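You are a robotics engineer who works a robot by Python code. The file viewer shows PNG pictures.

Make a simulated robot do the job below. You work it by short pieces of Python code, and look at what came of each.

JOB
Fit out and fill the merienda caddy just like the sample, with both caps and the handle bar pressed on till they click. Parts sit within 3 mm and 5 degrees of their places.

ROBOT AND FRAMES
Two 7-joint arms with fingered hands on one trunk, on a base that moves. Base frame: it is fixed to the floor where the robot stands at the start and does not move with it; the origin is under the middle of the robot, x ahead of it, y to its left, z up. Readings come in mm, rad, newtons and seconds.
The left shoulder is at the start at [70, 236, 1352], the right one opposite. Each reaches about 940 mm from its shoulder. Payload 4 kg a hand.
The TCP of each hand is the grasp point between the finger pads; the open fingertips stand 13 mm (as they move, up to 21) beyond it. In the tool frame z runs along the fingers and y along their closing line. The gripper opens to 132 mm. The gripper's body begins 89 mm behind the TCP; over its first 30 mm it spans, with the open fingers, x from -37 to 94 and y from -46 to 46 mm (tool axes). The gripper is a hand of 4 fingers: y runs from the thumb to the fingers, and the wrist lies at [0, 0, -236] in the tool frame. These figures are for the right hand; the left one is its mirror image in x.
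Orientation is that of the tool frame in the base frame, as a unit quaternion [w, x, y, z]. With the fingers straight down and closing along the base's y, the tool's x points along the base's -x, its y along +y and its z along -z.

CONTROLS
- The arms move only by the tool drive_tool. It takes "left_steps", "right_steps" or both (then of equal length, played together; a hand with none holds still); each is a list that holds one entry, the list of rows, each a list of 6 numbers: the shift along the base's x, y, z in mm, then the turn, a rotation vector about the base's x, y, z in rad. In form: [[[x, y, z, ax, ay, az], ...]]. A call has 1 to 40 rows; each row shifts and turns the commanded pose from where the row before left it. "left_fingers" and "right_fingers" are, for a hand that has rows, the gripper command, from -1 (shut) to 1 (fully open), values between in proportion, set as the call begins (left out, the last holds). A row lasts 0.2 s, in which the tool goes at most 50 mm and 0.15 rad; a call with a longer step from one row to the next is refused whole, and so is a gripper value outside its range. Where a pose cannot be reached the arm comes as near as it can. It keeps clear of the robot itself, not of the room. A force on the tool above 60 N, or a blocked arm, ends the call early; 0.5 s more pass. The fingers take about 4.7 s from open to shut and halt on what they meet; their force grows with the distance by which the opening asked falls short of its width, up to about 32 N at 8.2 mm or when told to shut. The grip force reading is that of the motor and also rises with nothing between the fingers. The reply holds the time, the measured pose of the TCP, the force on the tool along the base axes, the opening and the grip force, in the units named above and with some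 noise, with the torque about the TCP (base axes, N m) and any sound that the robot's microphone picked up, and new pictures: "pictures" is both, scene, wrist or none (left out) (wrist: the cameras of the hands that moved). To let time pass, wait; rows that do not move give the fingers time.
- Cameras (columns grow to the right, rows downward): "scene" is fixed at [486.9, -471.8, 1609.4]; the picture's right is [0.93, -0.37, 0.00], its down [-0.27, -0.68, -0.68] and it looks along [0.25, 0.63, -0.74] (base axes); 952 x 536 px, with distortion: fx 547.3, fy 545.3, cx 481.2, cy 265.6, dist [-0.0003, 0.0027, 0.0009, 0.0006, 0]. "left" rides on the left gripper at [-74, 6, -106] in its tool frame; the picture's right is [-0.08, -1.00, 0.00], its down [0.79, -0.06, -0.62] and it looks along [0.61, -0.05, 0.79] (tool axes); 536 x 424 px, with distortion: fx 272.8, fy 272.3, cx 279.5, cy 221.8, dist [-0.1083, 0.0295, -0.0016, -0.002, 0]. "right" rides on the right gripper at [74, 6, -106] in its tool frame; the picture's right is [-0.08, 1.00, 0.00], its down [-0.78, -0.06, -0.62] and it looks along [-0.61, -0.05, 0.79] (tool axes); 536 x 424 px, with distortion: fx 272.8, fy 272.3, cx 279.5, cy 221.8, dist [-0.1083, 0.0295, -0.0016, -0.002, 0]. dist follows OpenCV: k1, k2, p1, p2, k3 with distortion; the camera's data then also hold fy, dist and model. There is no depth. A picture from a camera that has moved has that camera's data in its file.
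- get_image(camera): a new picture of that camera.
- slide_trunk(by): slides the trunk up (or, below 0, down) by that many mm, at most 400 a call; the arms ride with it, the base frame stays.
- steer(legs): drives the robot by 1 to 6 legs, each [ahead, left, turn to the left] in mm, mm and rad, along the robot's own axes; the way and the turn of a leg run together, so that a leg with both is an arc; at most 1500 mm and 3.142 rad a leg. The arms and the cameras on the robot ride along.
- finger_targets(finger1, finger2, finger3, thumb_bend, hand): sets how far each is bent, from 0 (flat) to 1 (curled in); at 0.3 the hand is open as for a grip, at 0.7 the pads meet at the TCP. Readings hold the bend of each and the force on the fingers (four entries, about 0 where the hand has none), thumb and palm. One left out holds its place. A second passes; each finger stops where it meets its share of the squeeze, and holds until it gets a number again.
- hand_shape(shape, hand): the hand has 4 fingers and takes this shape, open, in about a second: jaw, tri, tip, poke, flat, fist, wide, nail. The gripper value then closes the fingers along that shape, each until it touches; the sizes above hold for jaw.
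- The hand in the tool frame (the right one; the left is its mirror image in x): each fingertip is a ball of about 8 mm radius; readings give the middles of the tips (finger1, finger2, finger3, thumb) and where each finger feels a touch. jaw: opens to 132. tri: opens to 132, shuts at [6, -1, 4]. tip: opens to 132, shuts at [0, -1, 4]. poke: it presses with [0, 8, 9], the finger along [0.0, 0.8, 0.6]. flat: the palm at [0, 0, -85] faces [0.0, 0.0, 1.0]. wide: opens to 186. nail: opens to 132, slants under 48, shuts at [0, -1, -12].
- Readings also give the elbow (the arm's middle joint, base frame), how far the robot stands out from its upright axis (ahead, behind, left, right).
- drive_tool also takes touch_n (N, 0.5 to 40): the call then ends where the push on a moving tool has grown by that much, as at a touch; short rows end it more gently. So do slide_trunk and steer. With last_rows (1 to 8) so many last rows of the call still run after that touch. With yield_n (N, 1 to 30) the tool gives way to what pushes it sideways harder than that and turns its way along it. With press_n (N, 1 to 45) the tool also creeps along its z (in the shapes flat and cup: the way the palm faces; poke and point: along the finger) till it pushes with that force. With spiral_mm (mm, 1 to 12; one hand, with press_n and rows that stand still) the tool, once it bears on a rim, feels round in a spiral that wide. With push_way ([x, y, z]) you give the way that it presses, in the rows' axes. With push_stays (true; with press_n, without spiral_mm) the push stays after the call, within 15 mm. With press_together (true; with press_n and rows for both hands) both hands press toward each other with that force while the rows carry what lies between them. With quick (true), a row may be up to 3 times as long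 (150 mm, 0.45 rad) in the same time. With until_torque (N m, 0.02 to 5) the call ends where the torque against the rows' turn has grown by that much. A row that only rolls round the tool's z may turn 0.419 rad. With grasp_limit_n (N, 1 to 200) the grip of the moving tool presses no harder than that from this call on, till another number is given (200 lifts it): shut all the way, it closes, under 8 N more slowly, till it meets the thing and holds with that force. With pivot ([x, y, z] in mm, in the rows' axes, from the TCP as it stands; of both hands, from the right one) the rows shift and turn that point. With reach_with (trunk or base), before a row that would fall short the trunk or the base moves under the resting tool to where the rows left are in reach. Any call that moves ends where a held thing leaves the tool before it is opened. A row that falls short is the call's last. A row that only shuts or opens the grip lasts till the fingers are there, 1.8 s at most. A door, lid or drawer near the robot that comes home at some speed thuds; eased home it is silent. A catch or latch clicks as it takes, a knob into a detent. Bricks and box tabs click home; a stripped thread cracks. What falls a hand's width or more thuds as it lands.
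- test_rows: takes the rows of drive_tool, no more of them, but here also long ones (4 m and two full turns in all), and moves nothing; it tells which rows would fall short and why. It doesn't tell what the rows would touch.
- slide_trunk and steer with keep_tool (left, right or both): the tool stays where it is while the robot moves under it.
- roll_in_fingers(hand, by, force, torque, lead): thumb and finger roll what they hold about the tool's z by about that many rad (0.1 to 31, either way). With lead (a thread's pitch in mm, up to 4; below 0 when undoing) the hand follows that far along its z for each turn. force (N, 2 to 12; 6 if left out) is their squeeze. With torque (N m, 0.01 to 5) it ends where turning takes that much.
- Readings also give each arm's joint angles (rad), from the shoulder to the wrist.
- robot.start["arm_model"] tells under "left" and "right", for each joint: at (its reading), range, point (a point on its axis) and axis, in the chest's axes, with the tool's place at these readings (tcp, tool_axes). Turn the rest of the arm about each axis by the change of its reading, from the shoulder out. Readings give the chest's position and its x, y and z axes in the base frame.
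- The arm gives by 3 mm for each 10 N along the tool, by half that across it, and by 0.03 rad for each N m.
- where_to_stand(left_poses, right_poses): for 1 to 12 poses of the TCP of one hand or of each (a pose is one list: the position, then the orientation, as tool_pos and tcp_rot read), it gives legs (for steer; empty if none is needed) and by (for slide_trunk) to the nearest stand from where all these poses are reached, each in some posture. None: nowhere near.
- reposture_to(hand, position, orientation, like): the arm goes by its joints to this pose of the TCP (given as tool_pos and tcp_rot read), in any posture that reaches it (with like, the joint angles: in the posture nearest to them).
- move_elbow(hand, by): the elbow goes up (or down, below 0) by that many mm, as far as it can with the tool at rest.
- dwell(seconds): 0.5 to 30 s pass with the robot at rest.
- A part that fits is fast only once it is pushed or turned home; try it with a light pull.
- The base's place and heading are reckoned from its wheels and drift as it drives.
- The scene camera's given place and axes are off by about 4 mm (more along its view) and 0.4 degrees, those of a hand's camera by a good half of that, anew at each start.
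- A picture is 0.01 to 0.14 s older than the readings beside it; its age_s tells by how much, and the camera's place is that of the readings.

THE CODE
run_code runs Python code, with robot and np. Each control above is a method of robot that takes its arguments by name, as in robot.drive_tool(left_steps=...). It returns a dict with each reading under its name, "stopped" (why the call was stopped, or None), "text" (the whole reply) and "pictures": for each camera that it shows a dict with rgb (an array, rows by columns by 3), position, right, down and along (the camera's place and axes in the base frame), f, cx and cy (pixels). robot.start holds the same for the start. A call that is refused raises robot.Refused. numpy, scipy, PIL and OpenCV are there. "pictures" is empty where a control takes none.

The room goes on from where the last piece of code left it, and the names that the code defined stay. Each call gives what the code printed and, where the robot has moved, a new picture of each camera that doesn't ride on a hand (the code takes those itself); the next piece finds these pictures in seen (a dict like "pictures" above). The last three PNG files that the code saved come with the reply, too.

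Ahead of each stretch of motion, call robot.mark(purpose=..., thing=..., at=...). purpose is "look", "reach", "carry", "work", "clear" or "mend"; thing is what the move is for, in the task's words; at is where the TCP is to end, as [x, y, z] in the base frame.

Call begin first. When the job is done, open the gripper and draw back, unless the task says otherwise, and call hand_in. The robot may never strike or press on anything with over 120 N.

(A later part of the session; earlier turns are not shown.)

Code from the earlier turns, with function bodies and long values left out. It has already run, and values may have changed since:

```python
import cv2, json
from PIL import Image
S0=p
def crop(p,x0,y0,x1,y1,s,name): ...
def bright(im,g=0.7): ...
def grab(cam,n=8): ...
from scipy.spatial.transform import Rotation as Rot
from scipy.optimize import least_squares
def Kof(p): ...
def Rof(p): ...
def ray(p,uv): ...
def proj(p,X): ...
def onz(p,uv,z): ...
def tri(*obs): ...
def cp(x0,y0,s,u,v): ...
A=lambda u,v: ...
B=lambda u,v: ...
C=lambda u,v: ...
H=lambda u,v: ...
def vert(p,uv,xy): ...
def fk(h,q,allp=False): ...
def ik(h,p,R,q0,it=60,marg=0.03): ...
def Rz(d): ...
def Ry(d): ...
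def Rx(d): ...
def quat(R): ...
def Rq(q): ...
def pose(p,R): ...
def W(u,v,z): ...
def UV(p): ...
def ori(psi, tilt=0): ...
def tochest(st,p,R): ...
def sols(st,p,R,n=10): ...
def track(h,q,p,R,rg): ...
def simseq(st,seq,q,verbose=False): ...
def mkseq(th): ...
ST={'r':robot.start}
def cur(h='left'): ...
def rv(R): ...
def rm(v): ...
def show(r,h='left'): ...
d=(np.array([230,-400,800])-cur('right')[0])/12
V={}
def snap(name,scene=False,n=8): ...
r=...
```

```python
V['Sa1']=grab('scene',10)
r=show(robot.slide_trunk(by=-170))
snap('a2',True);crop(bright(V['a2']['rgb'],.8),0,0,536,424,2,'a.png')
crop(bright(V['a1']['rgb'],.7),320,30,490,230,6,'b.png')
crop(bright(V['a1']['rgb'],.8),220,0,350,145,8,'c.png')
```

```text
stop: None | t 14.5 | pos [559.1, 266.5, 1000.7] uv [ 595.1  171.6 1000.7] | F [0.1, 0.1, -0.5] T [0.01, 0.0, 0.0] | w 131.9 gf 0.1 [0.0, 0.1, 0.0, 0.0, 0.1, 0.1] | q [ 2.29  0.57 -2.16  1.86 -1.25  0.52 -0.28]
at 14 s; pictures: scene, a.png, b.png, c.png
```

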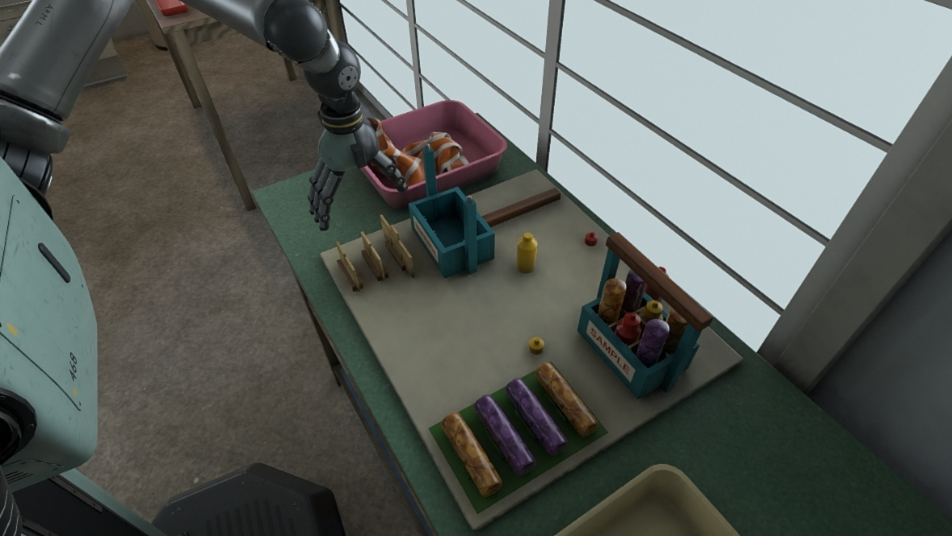

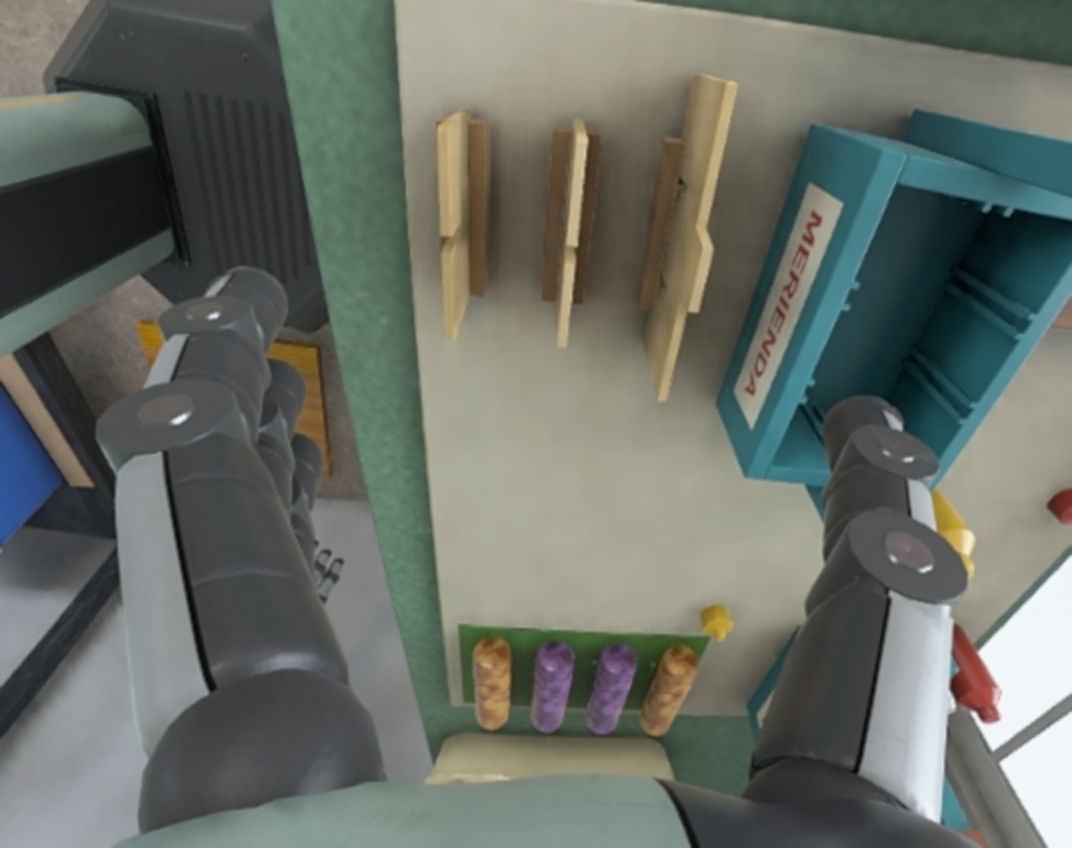

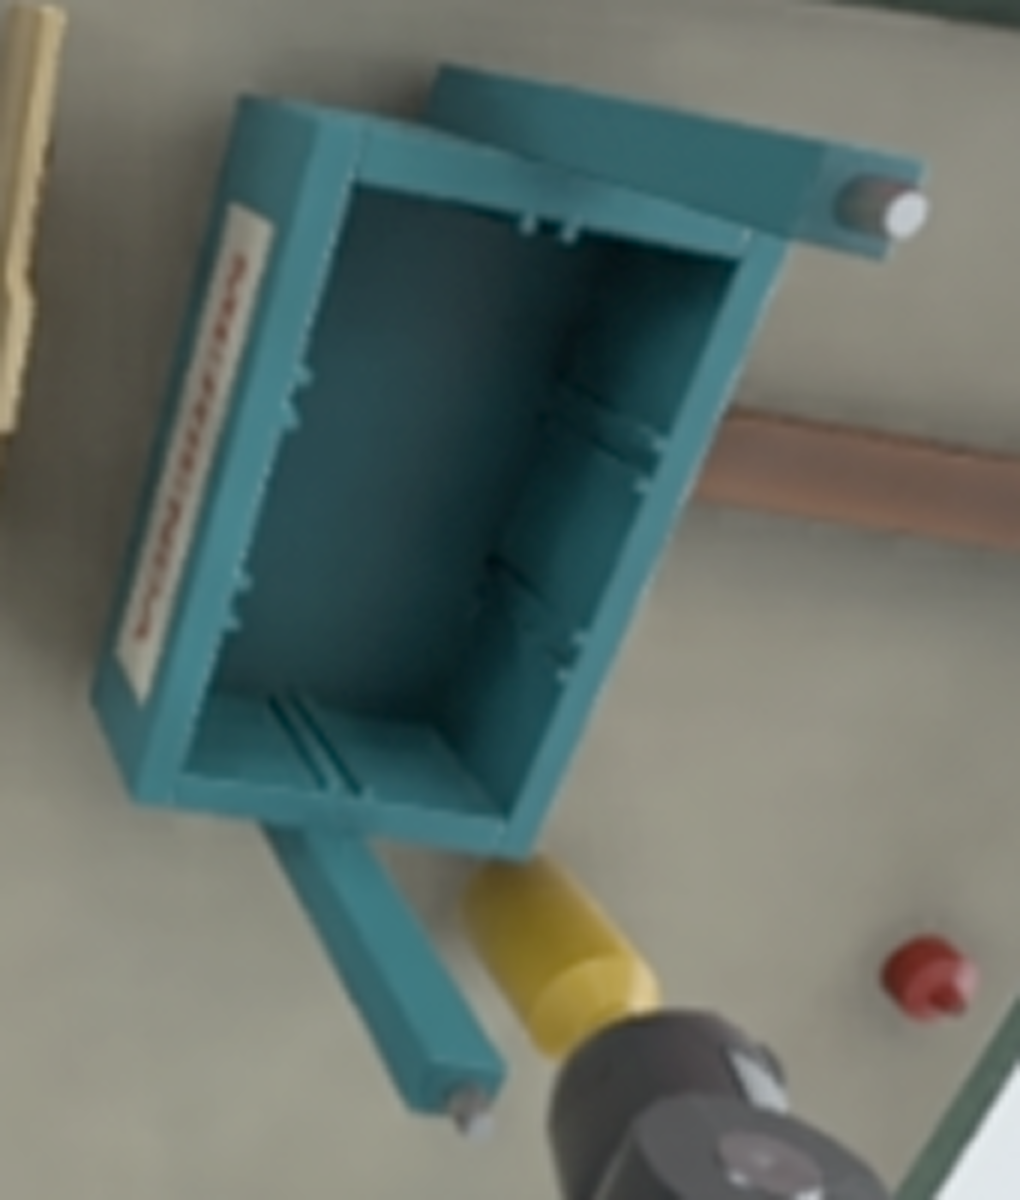

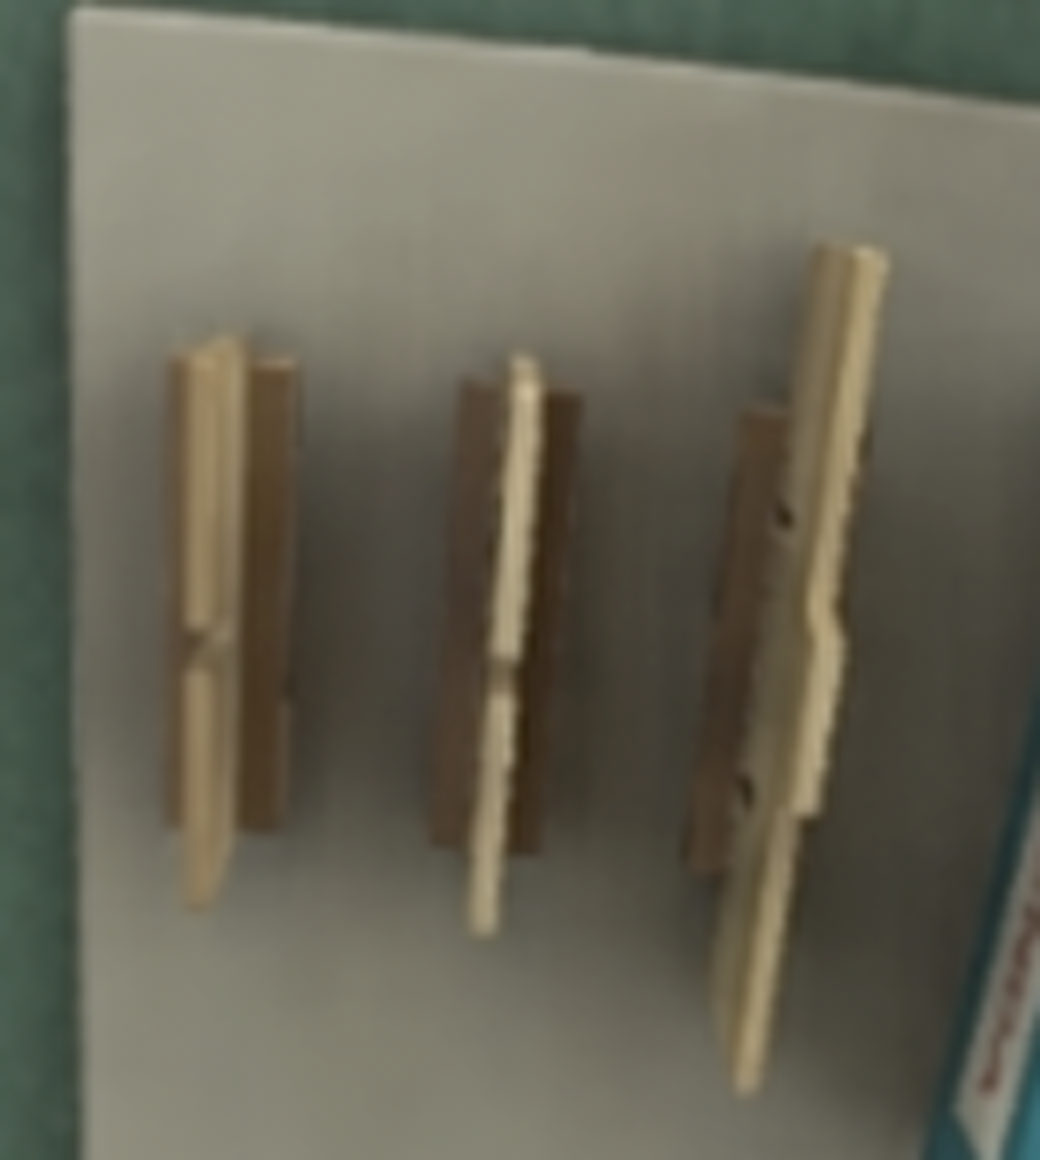

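```python
from scipy.ndimage import map_coordinates, gaussian_filter
P={};SG={};P0={}
def addp(k,v,s):
    P[k]=np.array(v,float).ravel();P0[k]=P[k].copy();SG[k]=np.ones(len(P[k]))*np.array(s,float)
def T6(v): return np.array(v[:3]),cv2.Rodrigues(np.array([0,0,v[5]]))[0]@cv2.Rodrigues(np.array([v[3],v[4],0.]))[0]
addp('he',[0]*6,[2,2,2,.005,.005,.005]);addp('sc',[0]*6,[6,6,8,.01,.01,.01])
def cam(name,P=P):
    p=V[name];R=p.setdefault('R_',Rof(p));o=np.array(p['position'],float)
    if name[0]=='S':
        c=P['sc'];return o+R.T@c[:3],cv2.Rodrigues(c[3:])[0]@R,p
    c=P['he'];o2=o+R.T@c[:3];R2=cv2.Rodrigues(c[3:])[0]@R
    if 'v'+name in P:
        c=P['v'+name];o2=o2+c[:3];R2=R2@cv2.Rodrigues(c[3:])[0].T
    if p.get('stand'):
        t,Rs=T6(P[p['stand']]);pv=W(756,152,900);o2=Rs@(o2-pv)+pv+t;R2=R2@Rs.T
    return o2,R2,p
def pj(c,X):
    o,R,p=c;q=(np.atleast_2d(X)-o)@R.T;z=np.maximum(q[:,2],1e-3);x=q[:,0]/z;y=q[:,1]/z;r2=x*x+y*y;k1,k2,p1,p2,k3=p['dist']
    f=1+k1*r2+k2*r2*r2
    return np.c_[p['f']*(x*f+2*p1*x*y+p2*(r2+2*x*x))+p['cx'],p['fy']*(y*f+p1*(r2+2*y*y)+2*p2*x*y)+p['cy']]
def CV(name):
    o,R,p=cam(name);q=dict(p);q.update(position=o,right=R[0],down=R[1],along=R[2]);return q
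# objects: name -> (pose function, primitives function)
def bx(x0,x1,y0,y1,z0,z1): return ('b',np.array([min(x0,x1),min(y0,y1),z0]),np.array([max(x0,x1),max(y0,y1),z1]))
def cy(x,y,z0,z1,r0,r1=None): return ('c',np.array([x,y,z0,z1,r0,r0 if r1 is None else r1]))
addp('zb',[828],[10]);addp('tilt',[0,0],[.002,.002])
def flat(k): return lambda P,v:T6([P[k][0],P[k][1],P['zb'][0],0,0,P[k][2]])
addp('cad',[721,273,np.radians(6.4)],[10,10,.05]);addp('cadd',[52.5,78,70,9,9,9,174,17,4.5,12],3);addp('rib',[23.3,2.7,3,3],[1,1,.3,.3])
def cadprims(P):
    a,b,h,t,t2,pa,ph,pb,pr,pl=P['cadd']
    L=[bx(-a,-a+t,-b,b,0,h),bx(a-t,a,-b,b,0,h),bx(-a,a,-b,-b+t2,0,h),bx(-a,a,b-t2,b,0,h),bx(-pa,pa,b,b+pb,0,ph),bx(-pa,pa,-b-pb,-b,0,ph)]
    L+=[cy(0,s*(b+pb/2),ph,ph+pl,pr) for s in (1,-1)]
    return L
addp('d1',[511,259,np.radians(9.4)],[10,10,.05]);addp('d2',[560.5,268,np.radians(9.4)],[10,10,.05]);addp('d3',[611,277,np.radians(9.4)],[10,10,.05]);addp('lean',[0,0,0],.03)
addp('dd',[2,43,60,2.6,68,60,15,75],[.5,3,3,1,3,3,4,4])
def leanp(k,i): return lambda P,v:T6([P[k][0],P[k][1],P['zb'][0],0,P['lean'][i],P[k][2]])
def sdiv(P):
    t,l,h,s=P['dd'][:4];return [bx(-t,t,-l,-s,0,h),bx(-t,t,s,l,0,h),bx(-t,t,-l,l,0,h/2)]
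def ldiv(P):
    t=P['dd'][0];l,h,tw,th=P['dd'][4:];return [bx(-t,t,-l,l,0,h),bx(-t,t,-tw,tw,h-10,th)]
addp('mat',[776,91,np.radians(9.4),261,300],[10,10,.05,10,10])
OB={'cad':(flat('cad'),cadprims),'d1':(leanp('d1',0),sdiv),'d2':(leanp('d2',1),sdiv),'d3':(leanp('d3',2),ldiv),
    'mat':(flat('mat'),lambda P:[bx(-P['mat'][3],P['mat'][3],-P['mat'][4],P['mat'][4],-0.01,0)])}
def inside(pr,X,m=0):
    if pr[0]=='b': return np.all((X>pr[1]-m)&(X<pr[2]+m),-1)
    x,y,z0,z1,r0,r1=pr[1];f=np.clip((X[...,2]-z0)/(z1-z0),0,1)
    return (X[...,2]>z0-m)&(X[...,2]<z1+m)&(np.hypot(X[...,0]-x,X[...,1]-y)<r0+(r1-r0)*f+m)
def ppts(pr,S,ol):
    if pr[0]=='b': return pr[1]+(pr[2]-pr[1])*S
    x,y,z0,z1,r0,r1=pr[1];r=r0+(r1-r0)*S[:,1];dx,dy=ol[0]-x,ol[1]-y
    rc=r0+(r1-r0)*(ol[2]-z0)/(z1-z0)
    an=np.where(S[:,2]==0,S[:,0],np.arctan2(dy,dx)+S[:,2]*np.arccos(np.clip(rc/np.hypot(dx,dy),-1,1)))
    return np.c_[x+r*np.cos(an),y+r*np.sin(an),z0+(z1-z0)*S[:,1]]
def samples(vn,on,occ,step=3):
    c=cam(vn);t,R=OB[on][0](P,vn);prs=OB[on][1](P);ol=R.T@(c[0]-t);out=[];Hh,Ww=c[2]['rgb'].shape[:2]
    for i,pr in enumerate(prs):
        S=[];S2=[]
        if pr[0]=='b':
            for ax in range(3):
                Ln=pr[2][ax]-pr[1][ax]
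                if Ln<2:continue
                n=int(np.clip(Ln/step,1,40));f=(np.arange(n)+.5)/n;o1,o2=[a for a in range(3) if a!=ax]
                for s1 in (0,1):
                    for s2 in (0,1):
                        s=np.zeros((n,3));s[:,ax]=f;s[:,o1]=s1;s[:,o2]=s2;X=ppts(pr,s,ol);cnt=np.zeros(n)
                        for e1 in (-1,1):
                            for e2 in (-1,1):
                                Y=X.copy();Y[:,o1]+=e1*.004;Y[:,o2]+=e2*.004;cnt+=np.any([inside(q,Y) for q in prs],0)
                        s=s[cnt==1];s2_=s.copy();s2_[:,ax]+=.01;S.append(s);S2.append(s2_)
        else:
            x,y,z0,z1,r0,r1=pr[1]
            for f,r_ in ((0,r0),(1,r1)):
                n=int(max(12,6.28*r_/step*1.5));s=np.c_[np.arange(n)*2*np.pi/n,np.full(n,f),np.zeros(n)];S.append(s);S2.append(s+[.01,0,0])
            rc=r0+(r1-r0)*(ol[2]-z0)/(z1-z0)
            if abs(rc)<np.hypot(ol[0]-x,ol[1]-y):
              for sd in (-1,1):
                n=int(max(2,(z1-z0)/step*1.5));s=np.c_[np.zeros(n),(np.arange(n)+.5)/n,np.full(n,sd)];S.append(s);S2.append(s+[0,.01,0])
        S=np.vstack(S);S2=np.vstack(S2)
        if len(S)==0:continue
        X=ppts(pr,S,ol)@R.T+t;X2=ppts(pr,S2,ol)@R.T+t
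        d=c[0]-X;d/=np.linalg.norm(d,axis=1)[:,None];ts=np.r_[.3,.6,np.arange(1,200,1.)];Y=X[:,None]+d[:,None]*ts[None,:,None];ok=np.ones(len(S),bool)
        for o2 in occ:
            if o2=='mat':continue
            t2,R2=OB[o2][0](P,vn);Yl=(Y-t2)@R2
            for q in OB[o2][1](P): ok&=~inside(q,Yl,-.02).any(1)
        uv=pj(c,X);tg=pj(c,X2)-uv;tg/=np.linalg.norm(tg,axis=1)[:,None]+1e-12;qc=(X-c[0])@c[1].T
        ok&=(uv[:,0]>3)&(uv[:,0]<Ww-4)&(uv[:,1]>3)&(uv[:,1]<Hh-4)&(qc[:,2]>10)
        mk=c[2].get('mask')
        if mk is not None: ok&=~mk[np.clip(uv[:,1].round(),0,Hh-1).astype(int),np.clip(uv[:,0].round(),0,Ww-1).astype(int)]
        if ok.any(): out.append((i,S[ok],uv[ok],np.c_[-tg[:,1],tg[:,0]][ok]))
    return out
def measure(vn,uv,nr,rad,thr=3):
    p=V[vn]
    if 'lin' not in p: p['lin']=p['rgb'].astype(np.float32)
    ts=np.arange(-rad-1,rad+1.01,.25);tg=np.c_[nr[:,1],-nr[:,0]];pr=0
    for k in (-1,0,1):
        q=uv[:,None]+nr[:,None]*ts[None,:,None]+k*tg[:,None]
        pr=pr+cv2.remap(p['lin'],q[...,0].astype(np.float32),q[...,1].astype(np.float32),cv2.INTER_CUBIC,borderMode=cv2.BORDER_REPLICATE)/3
    g=np.linalg.norm(pr[:,4:]-pr[:,:-4],axis=2);tt=ts[2:-2]
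    pk=(g[:,1:-1]>=g[:,:-2])&(g[:,1:-1]>=g[:,2:]);scv=np.where(pk,g[:,1:-1]*np.exp(-.5*(tt[1:-1]/rad)**2),0)
    j=scv.argmax(1)+1;ii=np.arange(len(uv));a,b,c=g[ii,j-1],g[ii,j],g[ii,j+1]
    off=tt[j]+.25*np.clip(.5*(a-c)/(a-2*b+c-1e-9),-1,1)
    w=np.where(scv.max(1)>thr,np.minimum(1,b/20),0)
    return uv+nr*off[:,None],w
def fit(SEE,free,rads=(4,2.5,1.5,1.2),extra=None,sig=.6,verbose=True):
    for rad in rads:
        obs=[]
        for vn,ons in SEE.items():
            for on in ons:
                if on[0]=='-':continue
                L=[]
                for i,S,uv,nr in samples(vn,on,[o.lstrip('-') for o in ons]):
                    m,w=measure(vn,uv,nr,rad);k=w>0
                    if k.any():L.append((i,S[k],m[k],nr[k],w[k]*(.4 if on=='mat' else 1)))
                if L:obs.append((vn,on,[(a[0],a[1]) for a in L],*[np.concatenate([a[j] for a in L]) for j in (2,3,4)]))
        def setx(x):
            j=0
            for k in free: n=len(P[k]);P[k]=P0[k]+x[j:j+n]*SG[k];j+=n
        def res(x,raw=False):
            setx(x);out=[];cs={};pc={}
            for vn,on,L,m,nr,w in obs:
                if vn not in cs:cs[vn]=cam(vn)
                if on not in pc:pc[on]=OB[on][1](P)
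                c=cs[vn];t,R=OB[on][0](P,vn);ol=R.T@(c[0]-t)
                X=np.vstack([ppts(pc[on][i],S,ol) for i,S in L])@R.T+t
                e=((pj(c,X)-m)*nr).sum(1);cc=max(.35,rad/4)
                out.append(e if raw else w*np.sign(e)*cc*np.sqrt(np.log1p((e/cc)**2))/sig)
            if raw:return out
            if extra:out.append(extra())
            return np.concatenate(out+[x])
        x0=np.concatenate([(P[k]-P0[k])/SG[k] for k in free])
        s=least_squares(res,x0,max_nfev=12,diff_step=None);raw=res(s.x,True)
    sd=np.sqrt(np.diag(np.linalg.inv(s.jac.T@s.jac)));j=0
    if verbose:
        print(' '.join(f"{o[0]}/{o[1]}:{len(e)},{np.median(np.abs(e)):.2f}" for o,e in zip(obs,raw)))
        for k in free:
            n=len(P[k])
            with np.printoptions(precision=3):print(k,P[k],'+-',sd[j:j+n]*SG[k])
            j+=n
def overlay(vn,ons,box,s,name,g=.75,pts=None):
    x0,y0,x1,y1=box;im=cv2.resize(bright(V[vn]['rgb'],g)[y0:y1,x0:x1],None,fx=s,fy=s,interpolation=cv2.INTER_CUBIC)
    def dot(u,col,r): cv2.circle(im,(int(round((u[0]-x0+.5)*s-.5)),int(round((u[1]-y0+.5)*s-.5))),r,col,-1)
    for on in ons:
        if on[0]=='-':continue
        for i,S,uv,nr in samples(vn,on,[o.lstrip('-') for o in ons]):
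            for u in uv:dot(u,(255,0,255),1)
    if pts is not None:
        for u in pj(cam(vn),np.array(pts)):dot(u,(0,255,0),2)
    Image.fromarray(im).save(name)
def setmask(vn,polys,s=2):
    m=np.zeros(V[vn]['rgb'].shape[:2],np.uint8)
    for pl in polys:cv2.fillPoly(m,[(np.array(pl)/s).astype(np.int32)],1)
    V[vn]['mask']=m>0
openmask=[[(815,410),(850,388),(900,395),(945,460),(940,515),(975,570),(960,848),(740,848),(800,580)],[(90,430),(200,275),(260,260),(330,440),(390,765),(750,770),(750,848),(110,848)]]
for vn in ['a0','a1','a2']:setmask(vn,openmask)
V['S0']=dict(S0)
ALL=['cad','d1','d2','d3','mat']
overlay('a2',ALL,(180,0,536,280),3,'a.png');overlay('a1',ALL,(220,0,536,240),4,'b.png');overlay('S0',ALL,(310,130,570,310),5,'c.png')
```

```text
at 14 s; pictures: a.png, b.png, c.png
```

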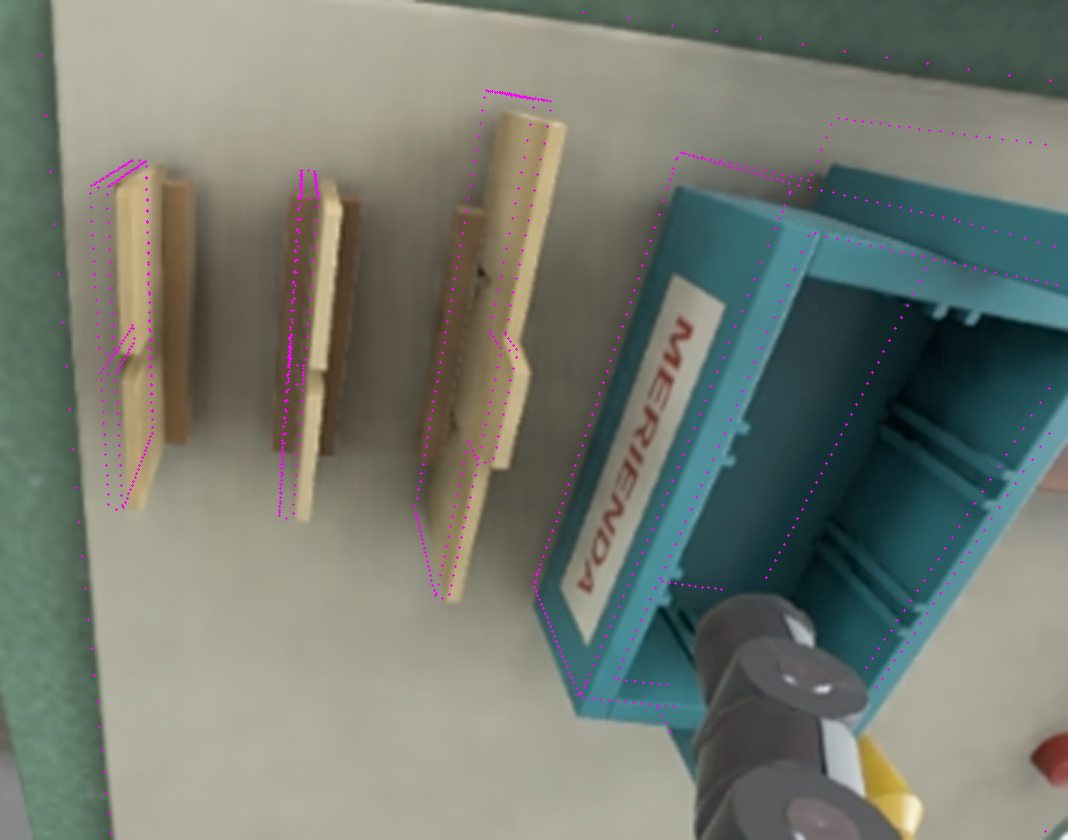

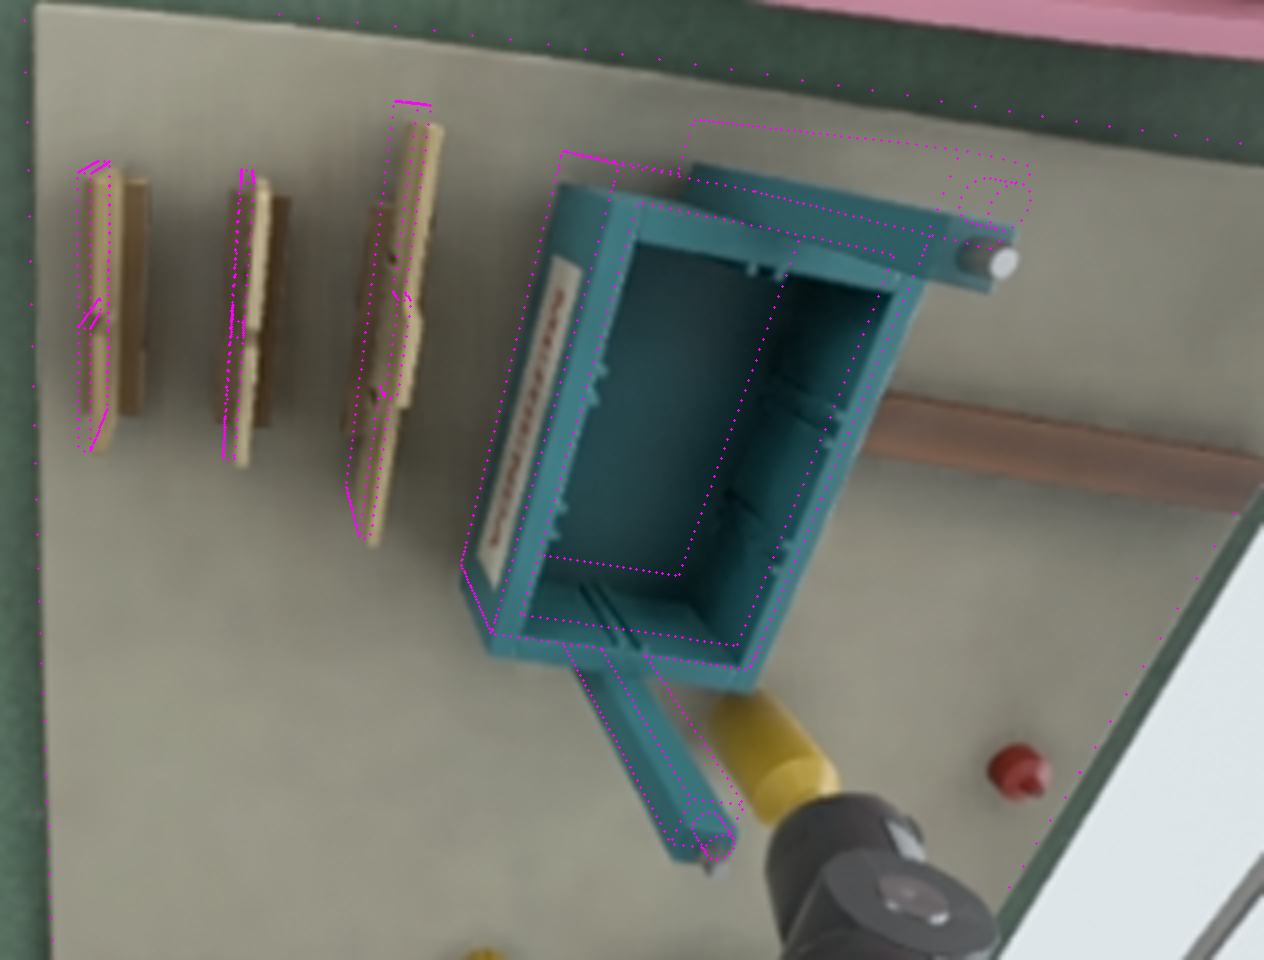

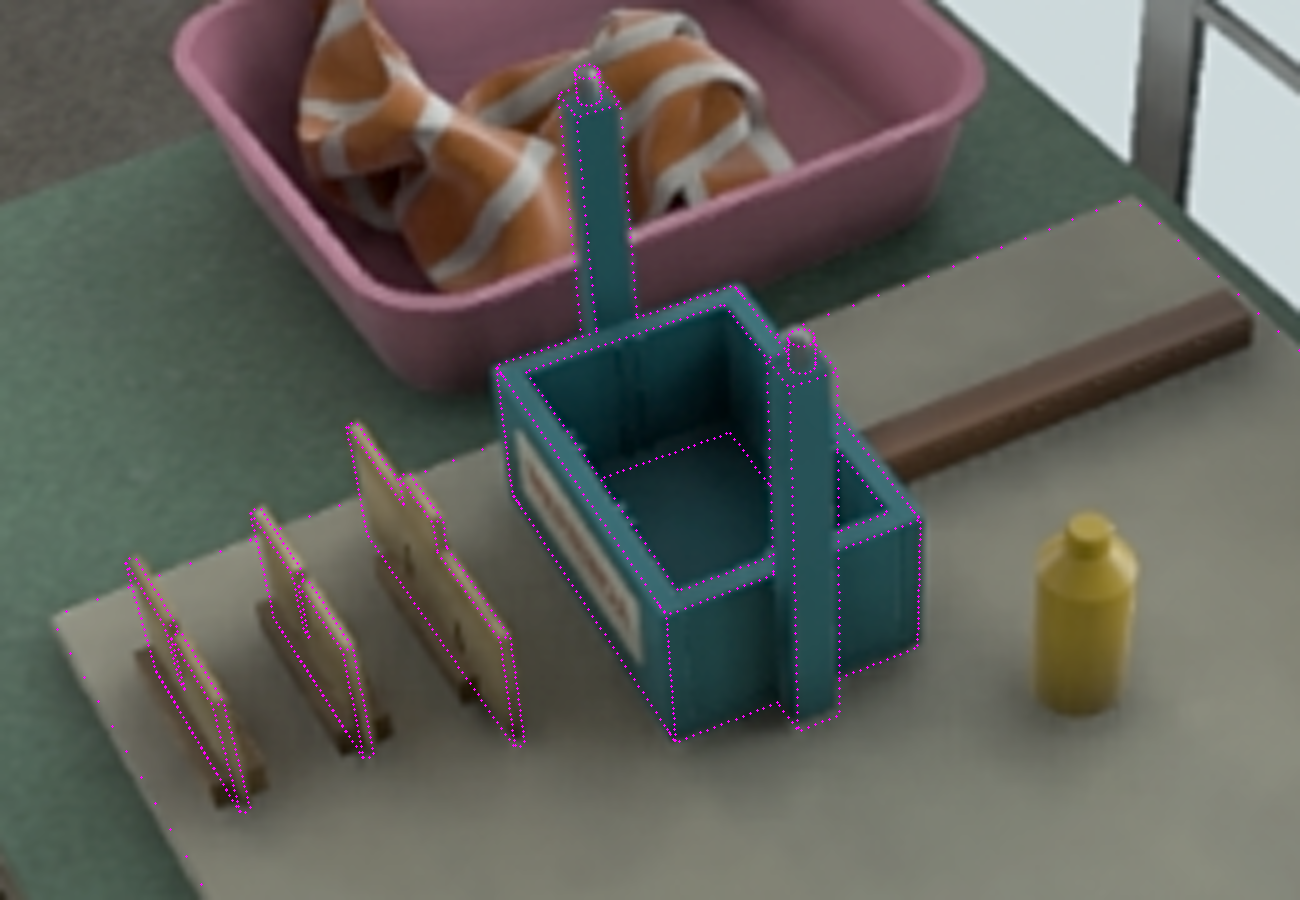

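```python
SG['sc']=np.array([15,15,15,.02,.02,.02])
addp('floor',[8],2)
_cp=cadprims
def cadprims2(P):
    a,b=P['cadd'][:2];return _cp(P)+[bx(-a,a,-b,b,0,P['floor'][0])]
OB['cad']=(flat('cad'),cadprims2)
for i in (1,2,3): OB[f'k{i}']=(flat(f'd{i}'),lambda P:[bx(-12.5,-2.5,-40,40,0,12),bx(2.5,12.5,-40,40,0,12)])
for vn in ['a0','a1','a2']:addp('v'+vn,[0]*6,[.4,.4,.4,.0015,.0015,.0015])
def wp(on,x,vn=None): t,R=OB[on][0](P,vn);return np.array(x,float)@R.T+t
cc=lambda sa,sb,h:(lambda:wp('cad',[sa*P['cadd'][0],sb*P['cadd'][1],h*P['cadd'][2]]))
pin=lambda s:(lambda:wp('cad',[0,s*(P['cadd'][1]+P['cadd'][7]/2),P['cadd'][6]+P['cadd'][9]]))
dv=lambda k,s:(lambda:wp(k,[0,s*P['dd'][4 if k=='d3' else 1],P['dd'][5 if k=='d3' else 2]]))
mc=lambda a,b:(lambda:wp('mat',[a*P['mat'][3],b*P['mat'][4],0]))
a1c=lambda u,v:cp(220,0,4,u,v);a2c=lambda u,v:cp(180,0,3,u,v);s0c=lambda u,v:cp(310,130,5,u,v)
PT=[('S0',cc(-1,-1,1),B(617,611)),('S0',cc(1,-1,1),B(872,517)),('S0',cc(1,1,1),B(688,283)),('S0',cc(-1,1,1),B(443,364)),('S0',cc(-1,-1,0),B(624,740)),('S0',cc(1,-1,0),B(870,647)),
('S0',pin(1),s0c(589,76)),('S0',pin(-1),s0c(799,336)),('S0',mc(-1,1),B(3,618)),('S0',mc(1,1),B(1083,196)),('S0',mc(1,-1),A(1097,888)),('S0',mc(-1,-1),(474,526)),
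('S0',dv('d1',1),B(86,558)),('S0',dv('d1',-1),B(170,700)),('S0',dv('d2',1),B(211,510)),('S0',dv('d2',-1),B(298,645)),('S0',dv('d3',1),B(306,425)),('S0',dv('d3',-1),B(454,636)),
('a1',cc(-1,-1,1),a1c(493,655)),('a1',cc(1,-1,1),a1c(754,694)),('a1',cc(-1,1,0),a1c(561,183)),('a1',cc(-1,-1,0),a1c(461,587)),('a1',pin(1),a1c(1005,262)),('a1',pin(-1),a1c(718,869)),('a1',mc(-1,1),a1c(36,4)),('a1',mc(-1,-1),H(470,580)),
('a1',dv('d1',1),a1c(100,180)),('a1',dv('d1',-1),a1c(99,455)),('a1',dv('d2',1),a1c(263,193)),('a1',dv('d2',-1),a1c(241,467)),('a1',dv('d3',1),a1c(436,126)),('a1',dv('d3',-1),a1c(374,547)),
('a2',cc(-1,-1,1),a2c(579,716)),('a2',cc(-1,1,0),a2c(678,186)),('a2',cc(-1,-1,0),a2c(534,606)),('a2',mc(-1,-1),H(451,705)),
('a2',dv('d1',1),a2c(124,192)),('a2',dv('d1',-1),a2c(135,508)),('a2',dv('d2',1),a2c(334,202)),('a2',dv('d2',-1),a2c(303,520)),('a2',dv('d3',1),a2c(557,124)),('a2',dv('d3',-1),a2c(452,601))]
def ptfit(PT,free,sig=.7):
    def res(x):
        j=0
        for k in free: n=len(P[k]);P[k]=P0[k]+x[j:j+n]*SG[k];j+=n
        return np.concatenate([(pj(cam(vn),f())[0]-uv)/sig for vn,f,uv in PT]+[x])
    s=least_squares(res,np.concatenate([(P[k]-P0[k])/SG[k] for k in free]));e=res(s.x)[:2*len(PT)].reshape(-1,2)*sig
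    print(np.linalg.norm(e,axis=1).round(1))
FREE=['he','sc','zb','cad','cadd','floor','d1','d2','d3','lean','dd','mat','va1','va2']
ptfit(PT,FREE)
ALL=['cad','d1','d2','d3','mat','-k1','-k2','-k3']
SEE={'S0':ALL,'a1':ALL,'a2':ALL}
fit(SEE,FREE,rads=(2,1.5,1.2))
overlay('a2',ALL,(180,0,536,280),3,'a.png');overlay('a1',ALL,(220,0,536,240),4,'b.png');overlay('a0',ALL,(220,0,536,240),4,'c.png')
```

```text
[0.6 0.5 0.4 0.9 0.9 0.3 0.1 0.2 1.  0.3 0.7 0.5 0.5 0.3 0.8 0.4 0.4 0.3 0.6 0.5 0.5 0.8 0.5 0.6 0.5 0.8 0.3 0.3 0.6 0.5 0.1 0.3 0.6 0.2 1.4 0.4 0.3 0.3 1.
 0.5 0.1 0.2]
S0/cad:816,0.14 S0/d1:155,0.15 S0/d2:155,0.10 S0/d3:162,0.09 S0/mat:247,0.39 a1/cad:723,0.16 a1/d1:167,0.11 a1/d2:224,0.13 a1/d3:163,0.17 a1/mat:224,0.11 a2/cad:450,0.11 a2/d1:164,0.22 a2/d2:213,0.36 a2/d3:166,0.11 a2/mat:168,0.16
he [-0.383 -0.707 -0.4   -0.002  0.003  0.003] +- [1.82  1.866 1.898 0.001 0.003 0.004]
sc [ 6.468 -0.952 -3.734  0.005  0.003 -0.005] +- [4.149 2.833 3.463 0.002 0.003 0.004]
zb [829.148] +- [2.308]
cad [722.782 266.051   0.11 ] +- [1.936 1.988 0.005]
cadd [ 54.294  77.598  69.802   9.814   9.947   8.78  173.822  13.994   3.404  13.374] +- [0.19  0.264 0.315 0.098 0.092 0.107 0.693 0.09  0.152 0.5  ]
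floor [8.] +- [2.]
d1 [514.025 259.558   0.16 ] +- [1.879 1.865 0.005]
d2 [564.663 267.5     0.161] +- [1.863 1.855 0.005]
d3 [613.736 274.889   0.156] +- [1.872 1.866 0.005]
lean [ 0.005 -0.01   0.009] +- [0.004 0.002 0.004]
dd [ 2.086 43.158 55.991  3.19  66.724 55.653 13.934 71.457] +- [0.029 0.224 0.53  0.195 0.304 0.596 0.286 0.736]
mat [775.729  85.023   0.156 260.476 303.266] +- [2.27  2.226 0.005 0.92  1.032]
va1 [ 0.347  0.252  0.019  0.    -0.     0.001] +- [0.33  0.321 0.386 0.001 0.001 0.001]
va2 [-0.369 -0.225 -0.024 -0.     0.001 -0.001] +- [0.329 0.321 0.386 0.001 0.001 0.001]
at 14 s; pictures: a.png, b.png, c.png
```

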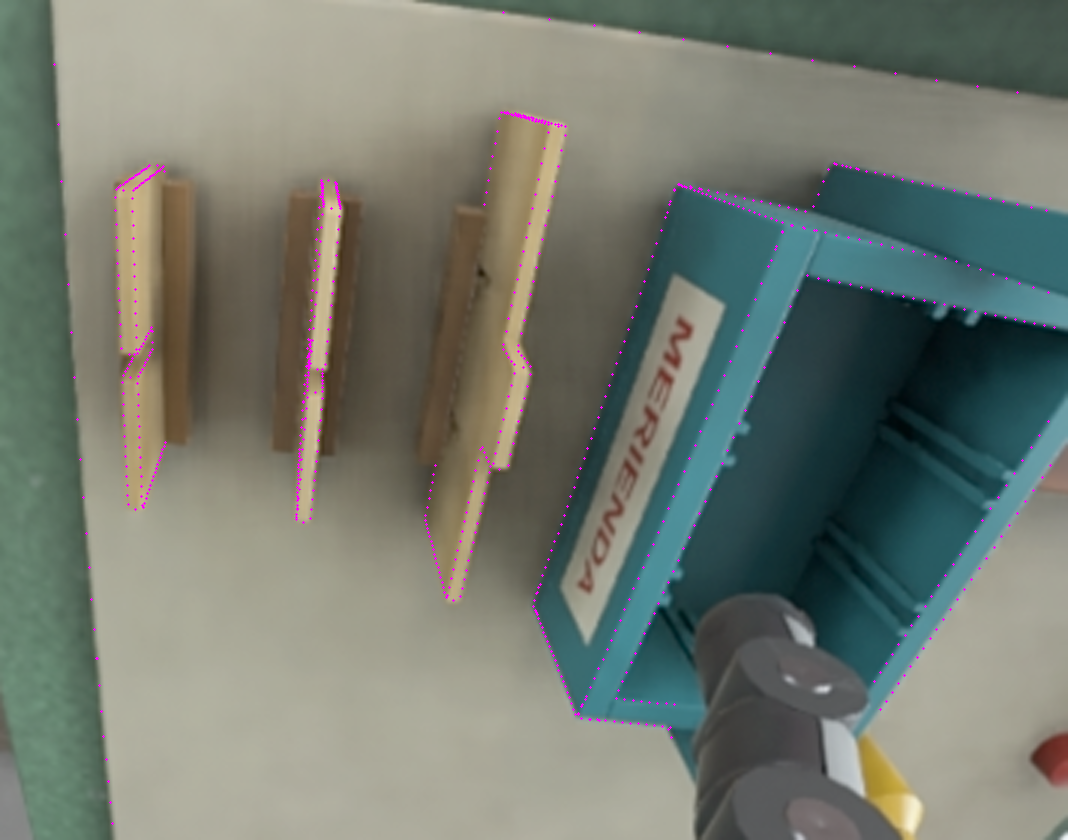

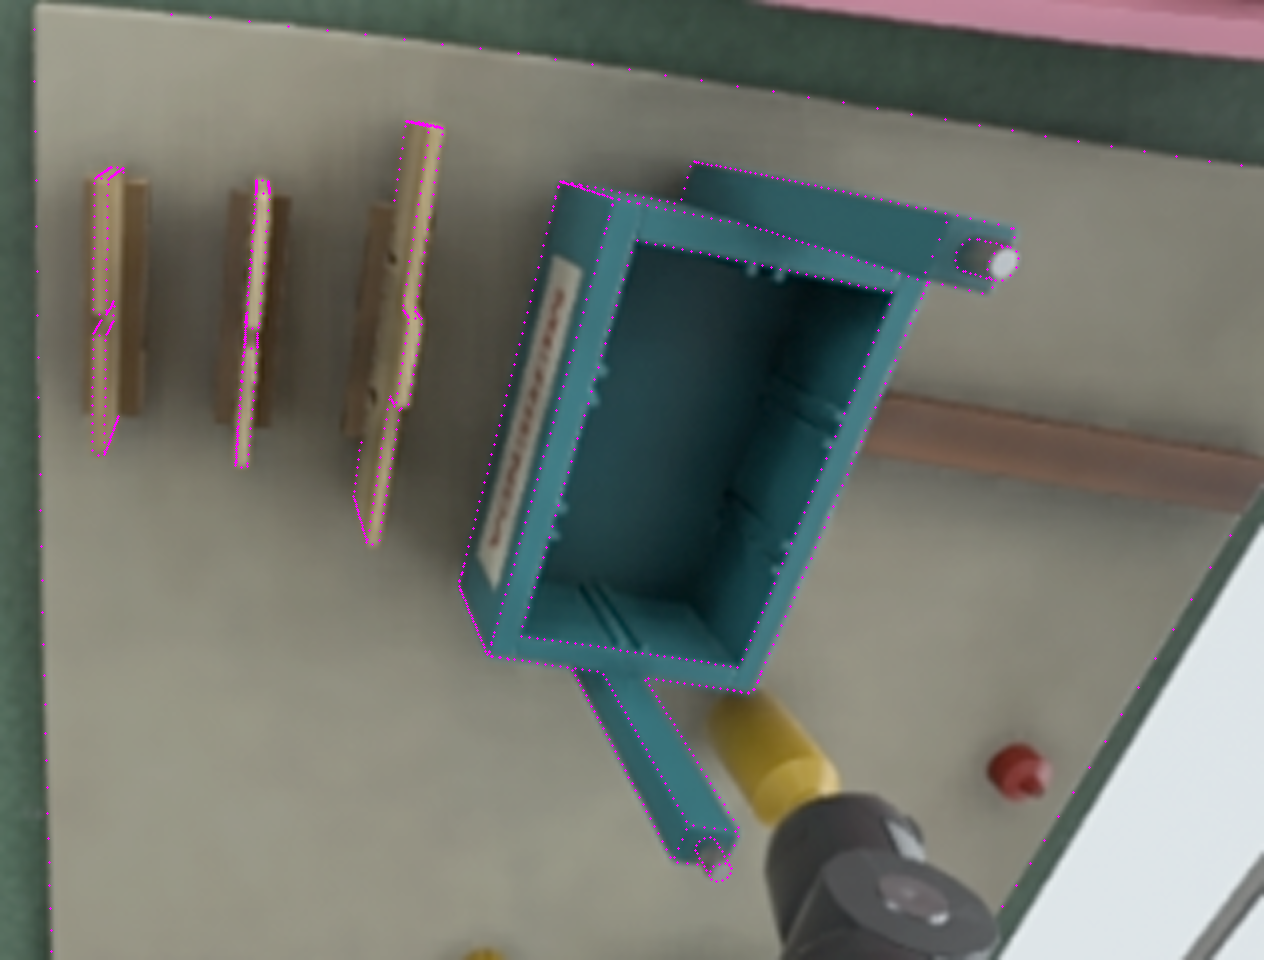

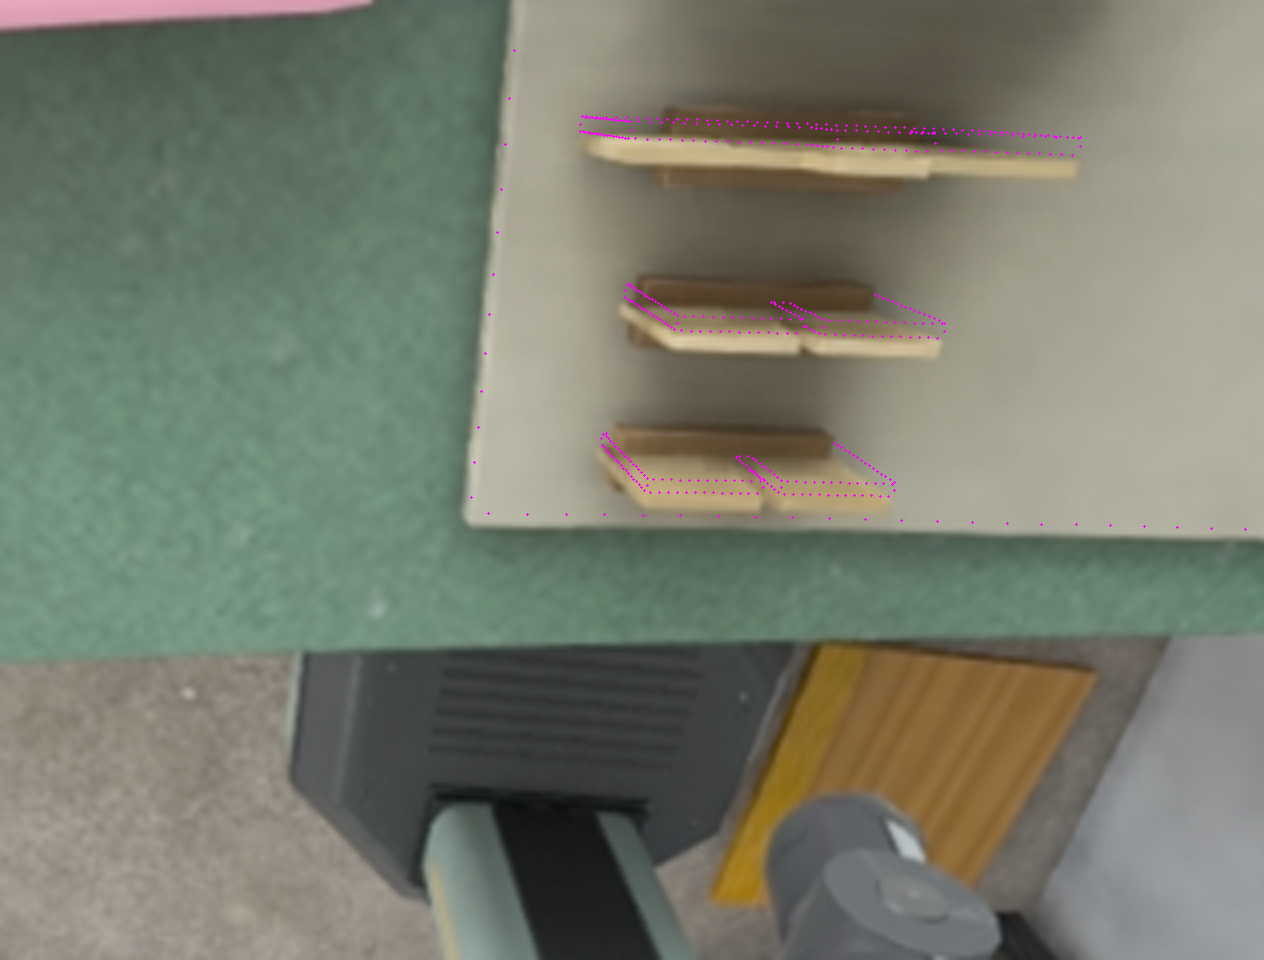

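```python
PT+=[('a0',mc(-1,1),a1c(467,524)),('a0',dv('d1',1),a1c(646,502)),('a0',dv('d1',-1),a1c(892,503)),('a0',dv('d2',1),a1c(674,344)),('a0',dv('d2',-1),a1c(941,349)),('a0',dv('d3',1),a1c(626,153)),('a0',dv('d3',-1),a1c(1078,169))]
FREE.append('va0');ptfit(PT,FREE);SEE['a0']=ALL
fit(SEE,FREE,rads=(2,1.5,1.2))
def toolpose(vn):
    p=V[vn];Rc=Rof(p)
    Rt=Rc.T@RCT; return np.array(p['position'])-Rt@PCT,Rt
Ls=[(Rof(V[v])@Rq(V[v]['r']['left_tcp_rot']),Rq(V[v]['r']['left_tcp_rot']).T@(V[v]['position']-V[v]['r']['left_tool_pos'])) for v in ['a0','a1','a2']]
with np.printoptions(precision=4):print(Ls)
RCT=Rot.from_matrix([l[0] for l in Ls]).mean().as_matrix();PCT=np.mean([l[1] for l in Ls],0)
def ring(vn,c,r,n=24):
    o=cam(vn)[0];d=(c-o);D=np.linalg.norm(d);d/=D;a=np.cross(d,[0.1,0.2,1]);a/=np.linalg.norm(a);b=np.cross(d,a);r2=r/np.sqrt(1-(r/D)**2)
    return [c+r2*(a*np.cos(t)+b*np.sin(t)) for t in np.arange(n)*2*np.pi/n]
def tips(vn,hv):
    t,R=toolpose(hv);return sum([ring(vn,t+R@np.array(f),8) for f in V[hv]['r']['left_fingertips']],[])
overlay('a2',[],(60,110,500,270),3,'a.png',pts=tips('a2','a2'));overlay('Sa2',[],(295,100,420,240),8,'b.png',pts=tips('Sa2','a2'))
print([robot.get_image(camera='left')['pictures']['left']['position'] for i in range(4)],robot.get_image(camera='left')['text'])
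```

```text
[0.7 0.5 0.4 1.  0.9 0.3 0.1 0.1 0.9 0.4 0.8 0.6 0.5 0.5 0.9 0.5 0.3 0.3 0.5 0.4 0.5 0.8 0.6 0.6 0.4 0.8 0.4 0.4 0.4 0.4 0.1 0.3 0.6 0.2 1.5 0.4 0.4 0.4 1.2
 0.2 0.2 0.3 0.6 0.1 0.6 0.8 0.7 0.5 0.2]
S0/cad:817,0.14 S0/d1:154,0.16 S0/d2:155,0.10 S0/d3:161,0.10 S0/mat:252,0.38 a1/cad:721,0.14 a1/d1:167,0.11 a1/d2:224,0.14 a1/d3:167,0.16 a1/mat:224,0.14 a2/cad:448,0.11 a2/d1:162,0.20 a2/d2:211,0.33 a2/d3:168,0.12 a2/mat:168,0.15 a0/d1:149,0.17 a0/d2:152,0.15 a0/d3:176,0.16 a0/mat:66,0.55
he [-2.968 -2.47  -1.781 -0.002  0.002  0.004] +- [0.659 1.31  1.585 0.001 0.003 0.004]
sc [ 4.504 -2.267 -2.389  0.005  0.004 -0.004] +- [3.947 2.568 3.288 0.002 0.003 0.003]
zb [829.434] +- [2.29]
cad [719.604 268.08    0.112] +- [0.767 0.796 0.005]
cadd [ 54.239  77.511  69.767   9.815   9.94    8.782 173.807  13.974   3.473  13.351] +- [0.184 0.255 0.305 0.096 0.091 0.107 0.672 0.09  0.15  0.512]
floor [8.] +- [2.]
d1 [511.033 260.931   0.162] +- [0.816 0.818 0.005]
d2 [561.381 269.31    0.163] +- [0.721 0.695 0.005]
d3 [610.894 276.67    0.159] +- [0.68  0.651 0.005]
lean [ 0.006 -0.005  0.   ] +- [0.003 0.002 0.002]
dd [ 2.092 43.293 56.002  2.928 66.695 56.602 14.571 72.855] +- [0.025 0.195 0.482 0.165 0.273 0.526 0.254 0.658]
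mat [772.842  87.34    0.158 260.119 302.96 ] +- [1.488 1.29  0.005 0.889 0.996]
va1 [ 0.324  0.224 -0.06  -0.    -0.     0.002] +- [0.328 0.32  0.363 0.001 0.001 0.001]
va2 [-0.431 -0.241 -0.004 -0.     0.001 -0.001] +- [0.327 0.32  0.382 0.001 0.001 0.001]
va0 [ 0.11   0.027  0.059 -0.    -0.    -0.001] +- [0.396 0.396 0.362 0.001 0.001 0.001]
[(array([[-0.0781, -0.9969, -0.0001],
       [ 0.7847, -0.0614, -0.6168],
       [ 0.6149, -0.0483,  0.7871]]), array([ -73.304 ,    7.3001, -105.2126])), (array([[-0.0759, -0.9971, -0.0013],
       [ 0.7838, -0.0588, -0.6182],
       [ 0.6163, -0.048 ,  0.786 ]]), array([ -73.5391,    4.8656, -106.7639])), (array([[-0.0777, -0.997 , -0.0003],
       [ 0.783 , -0.0608, -0.619 ],
       [ 0.6171, -0.0484,  0.7854]]), array([ -72.8134,    2.9512, -104.5711]))]
[array([ 544.7,  337.6, 1105.5]), array([ 544.7,  337.6, 1105.5]), array([ 544.7,  337.6, 1105.5]), array([ 544.7,  337.6, 1105.5])] taken
at 14 s; pictures: a.png, b.png
```

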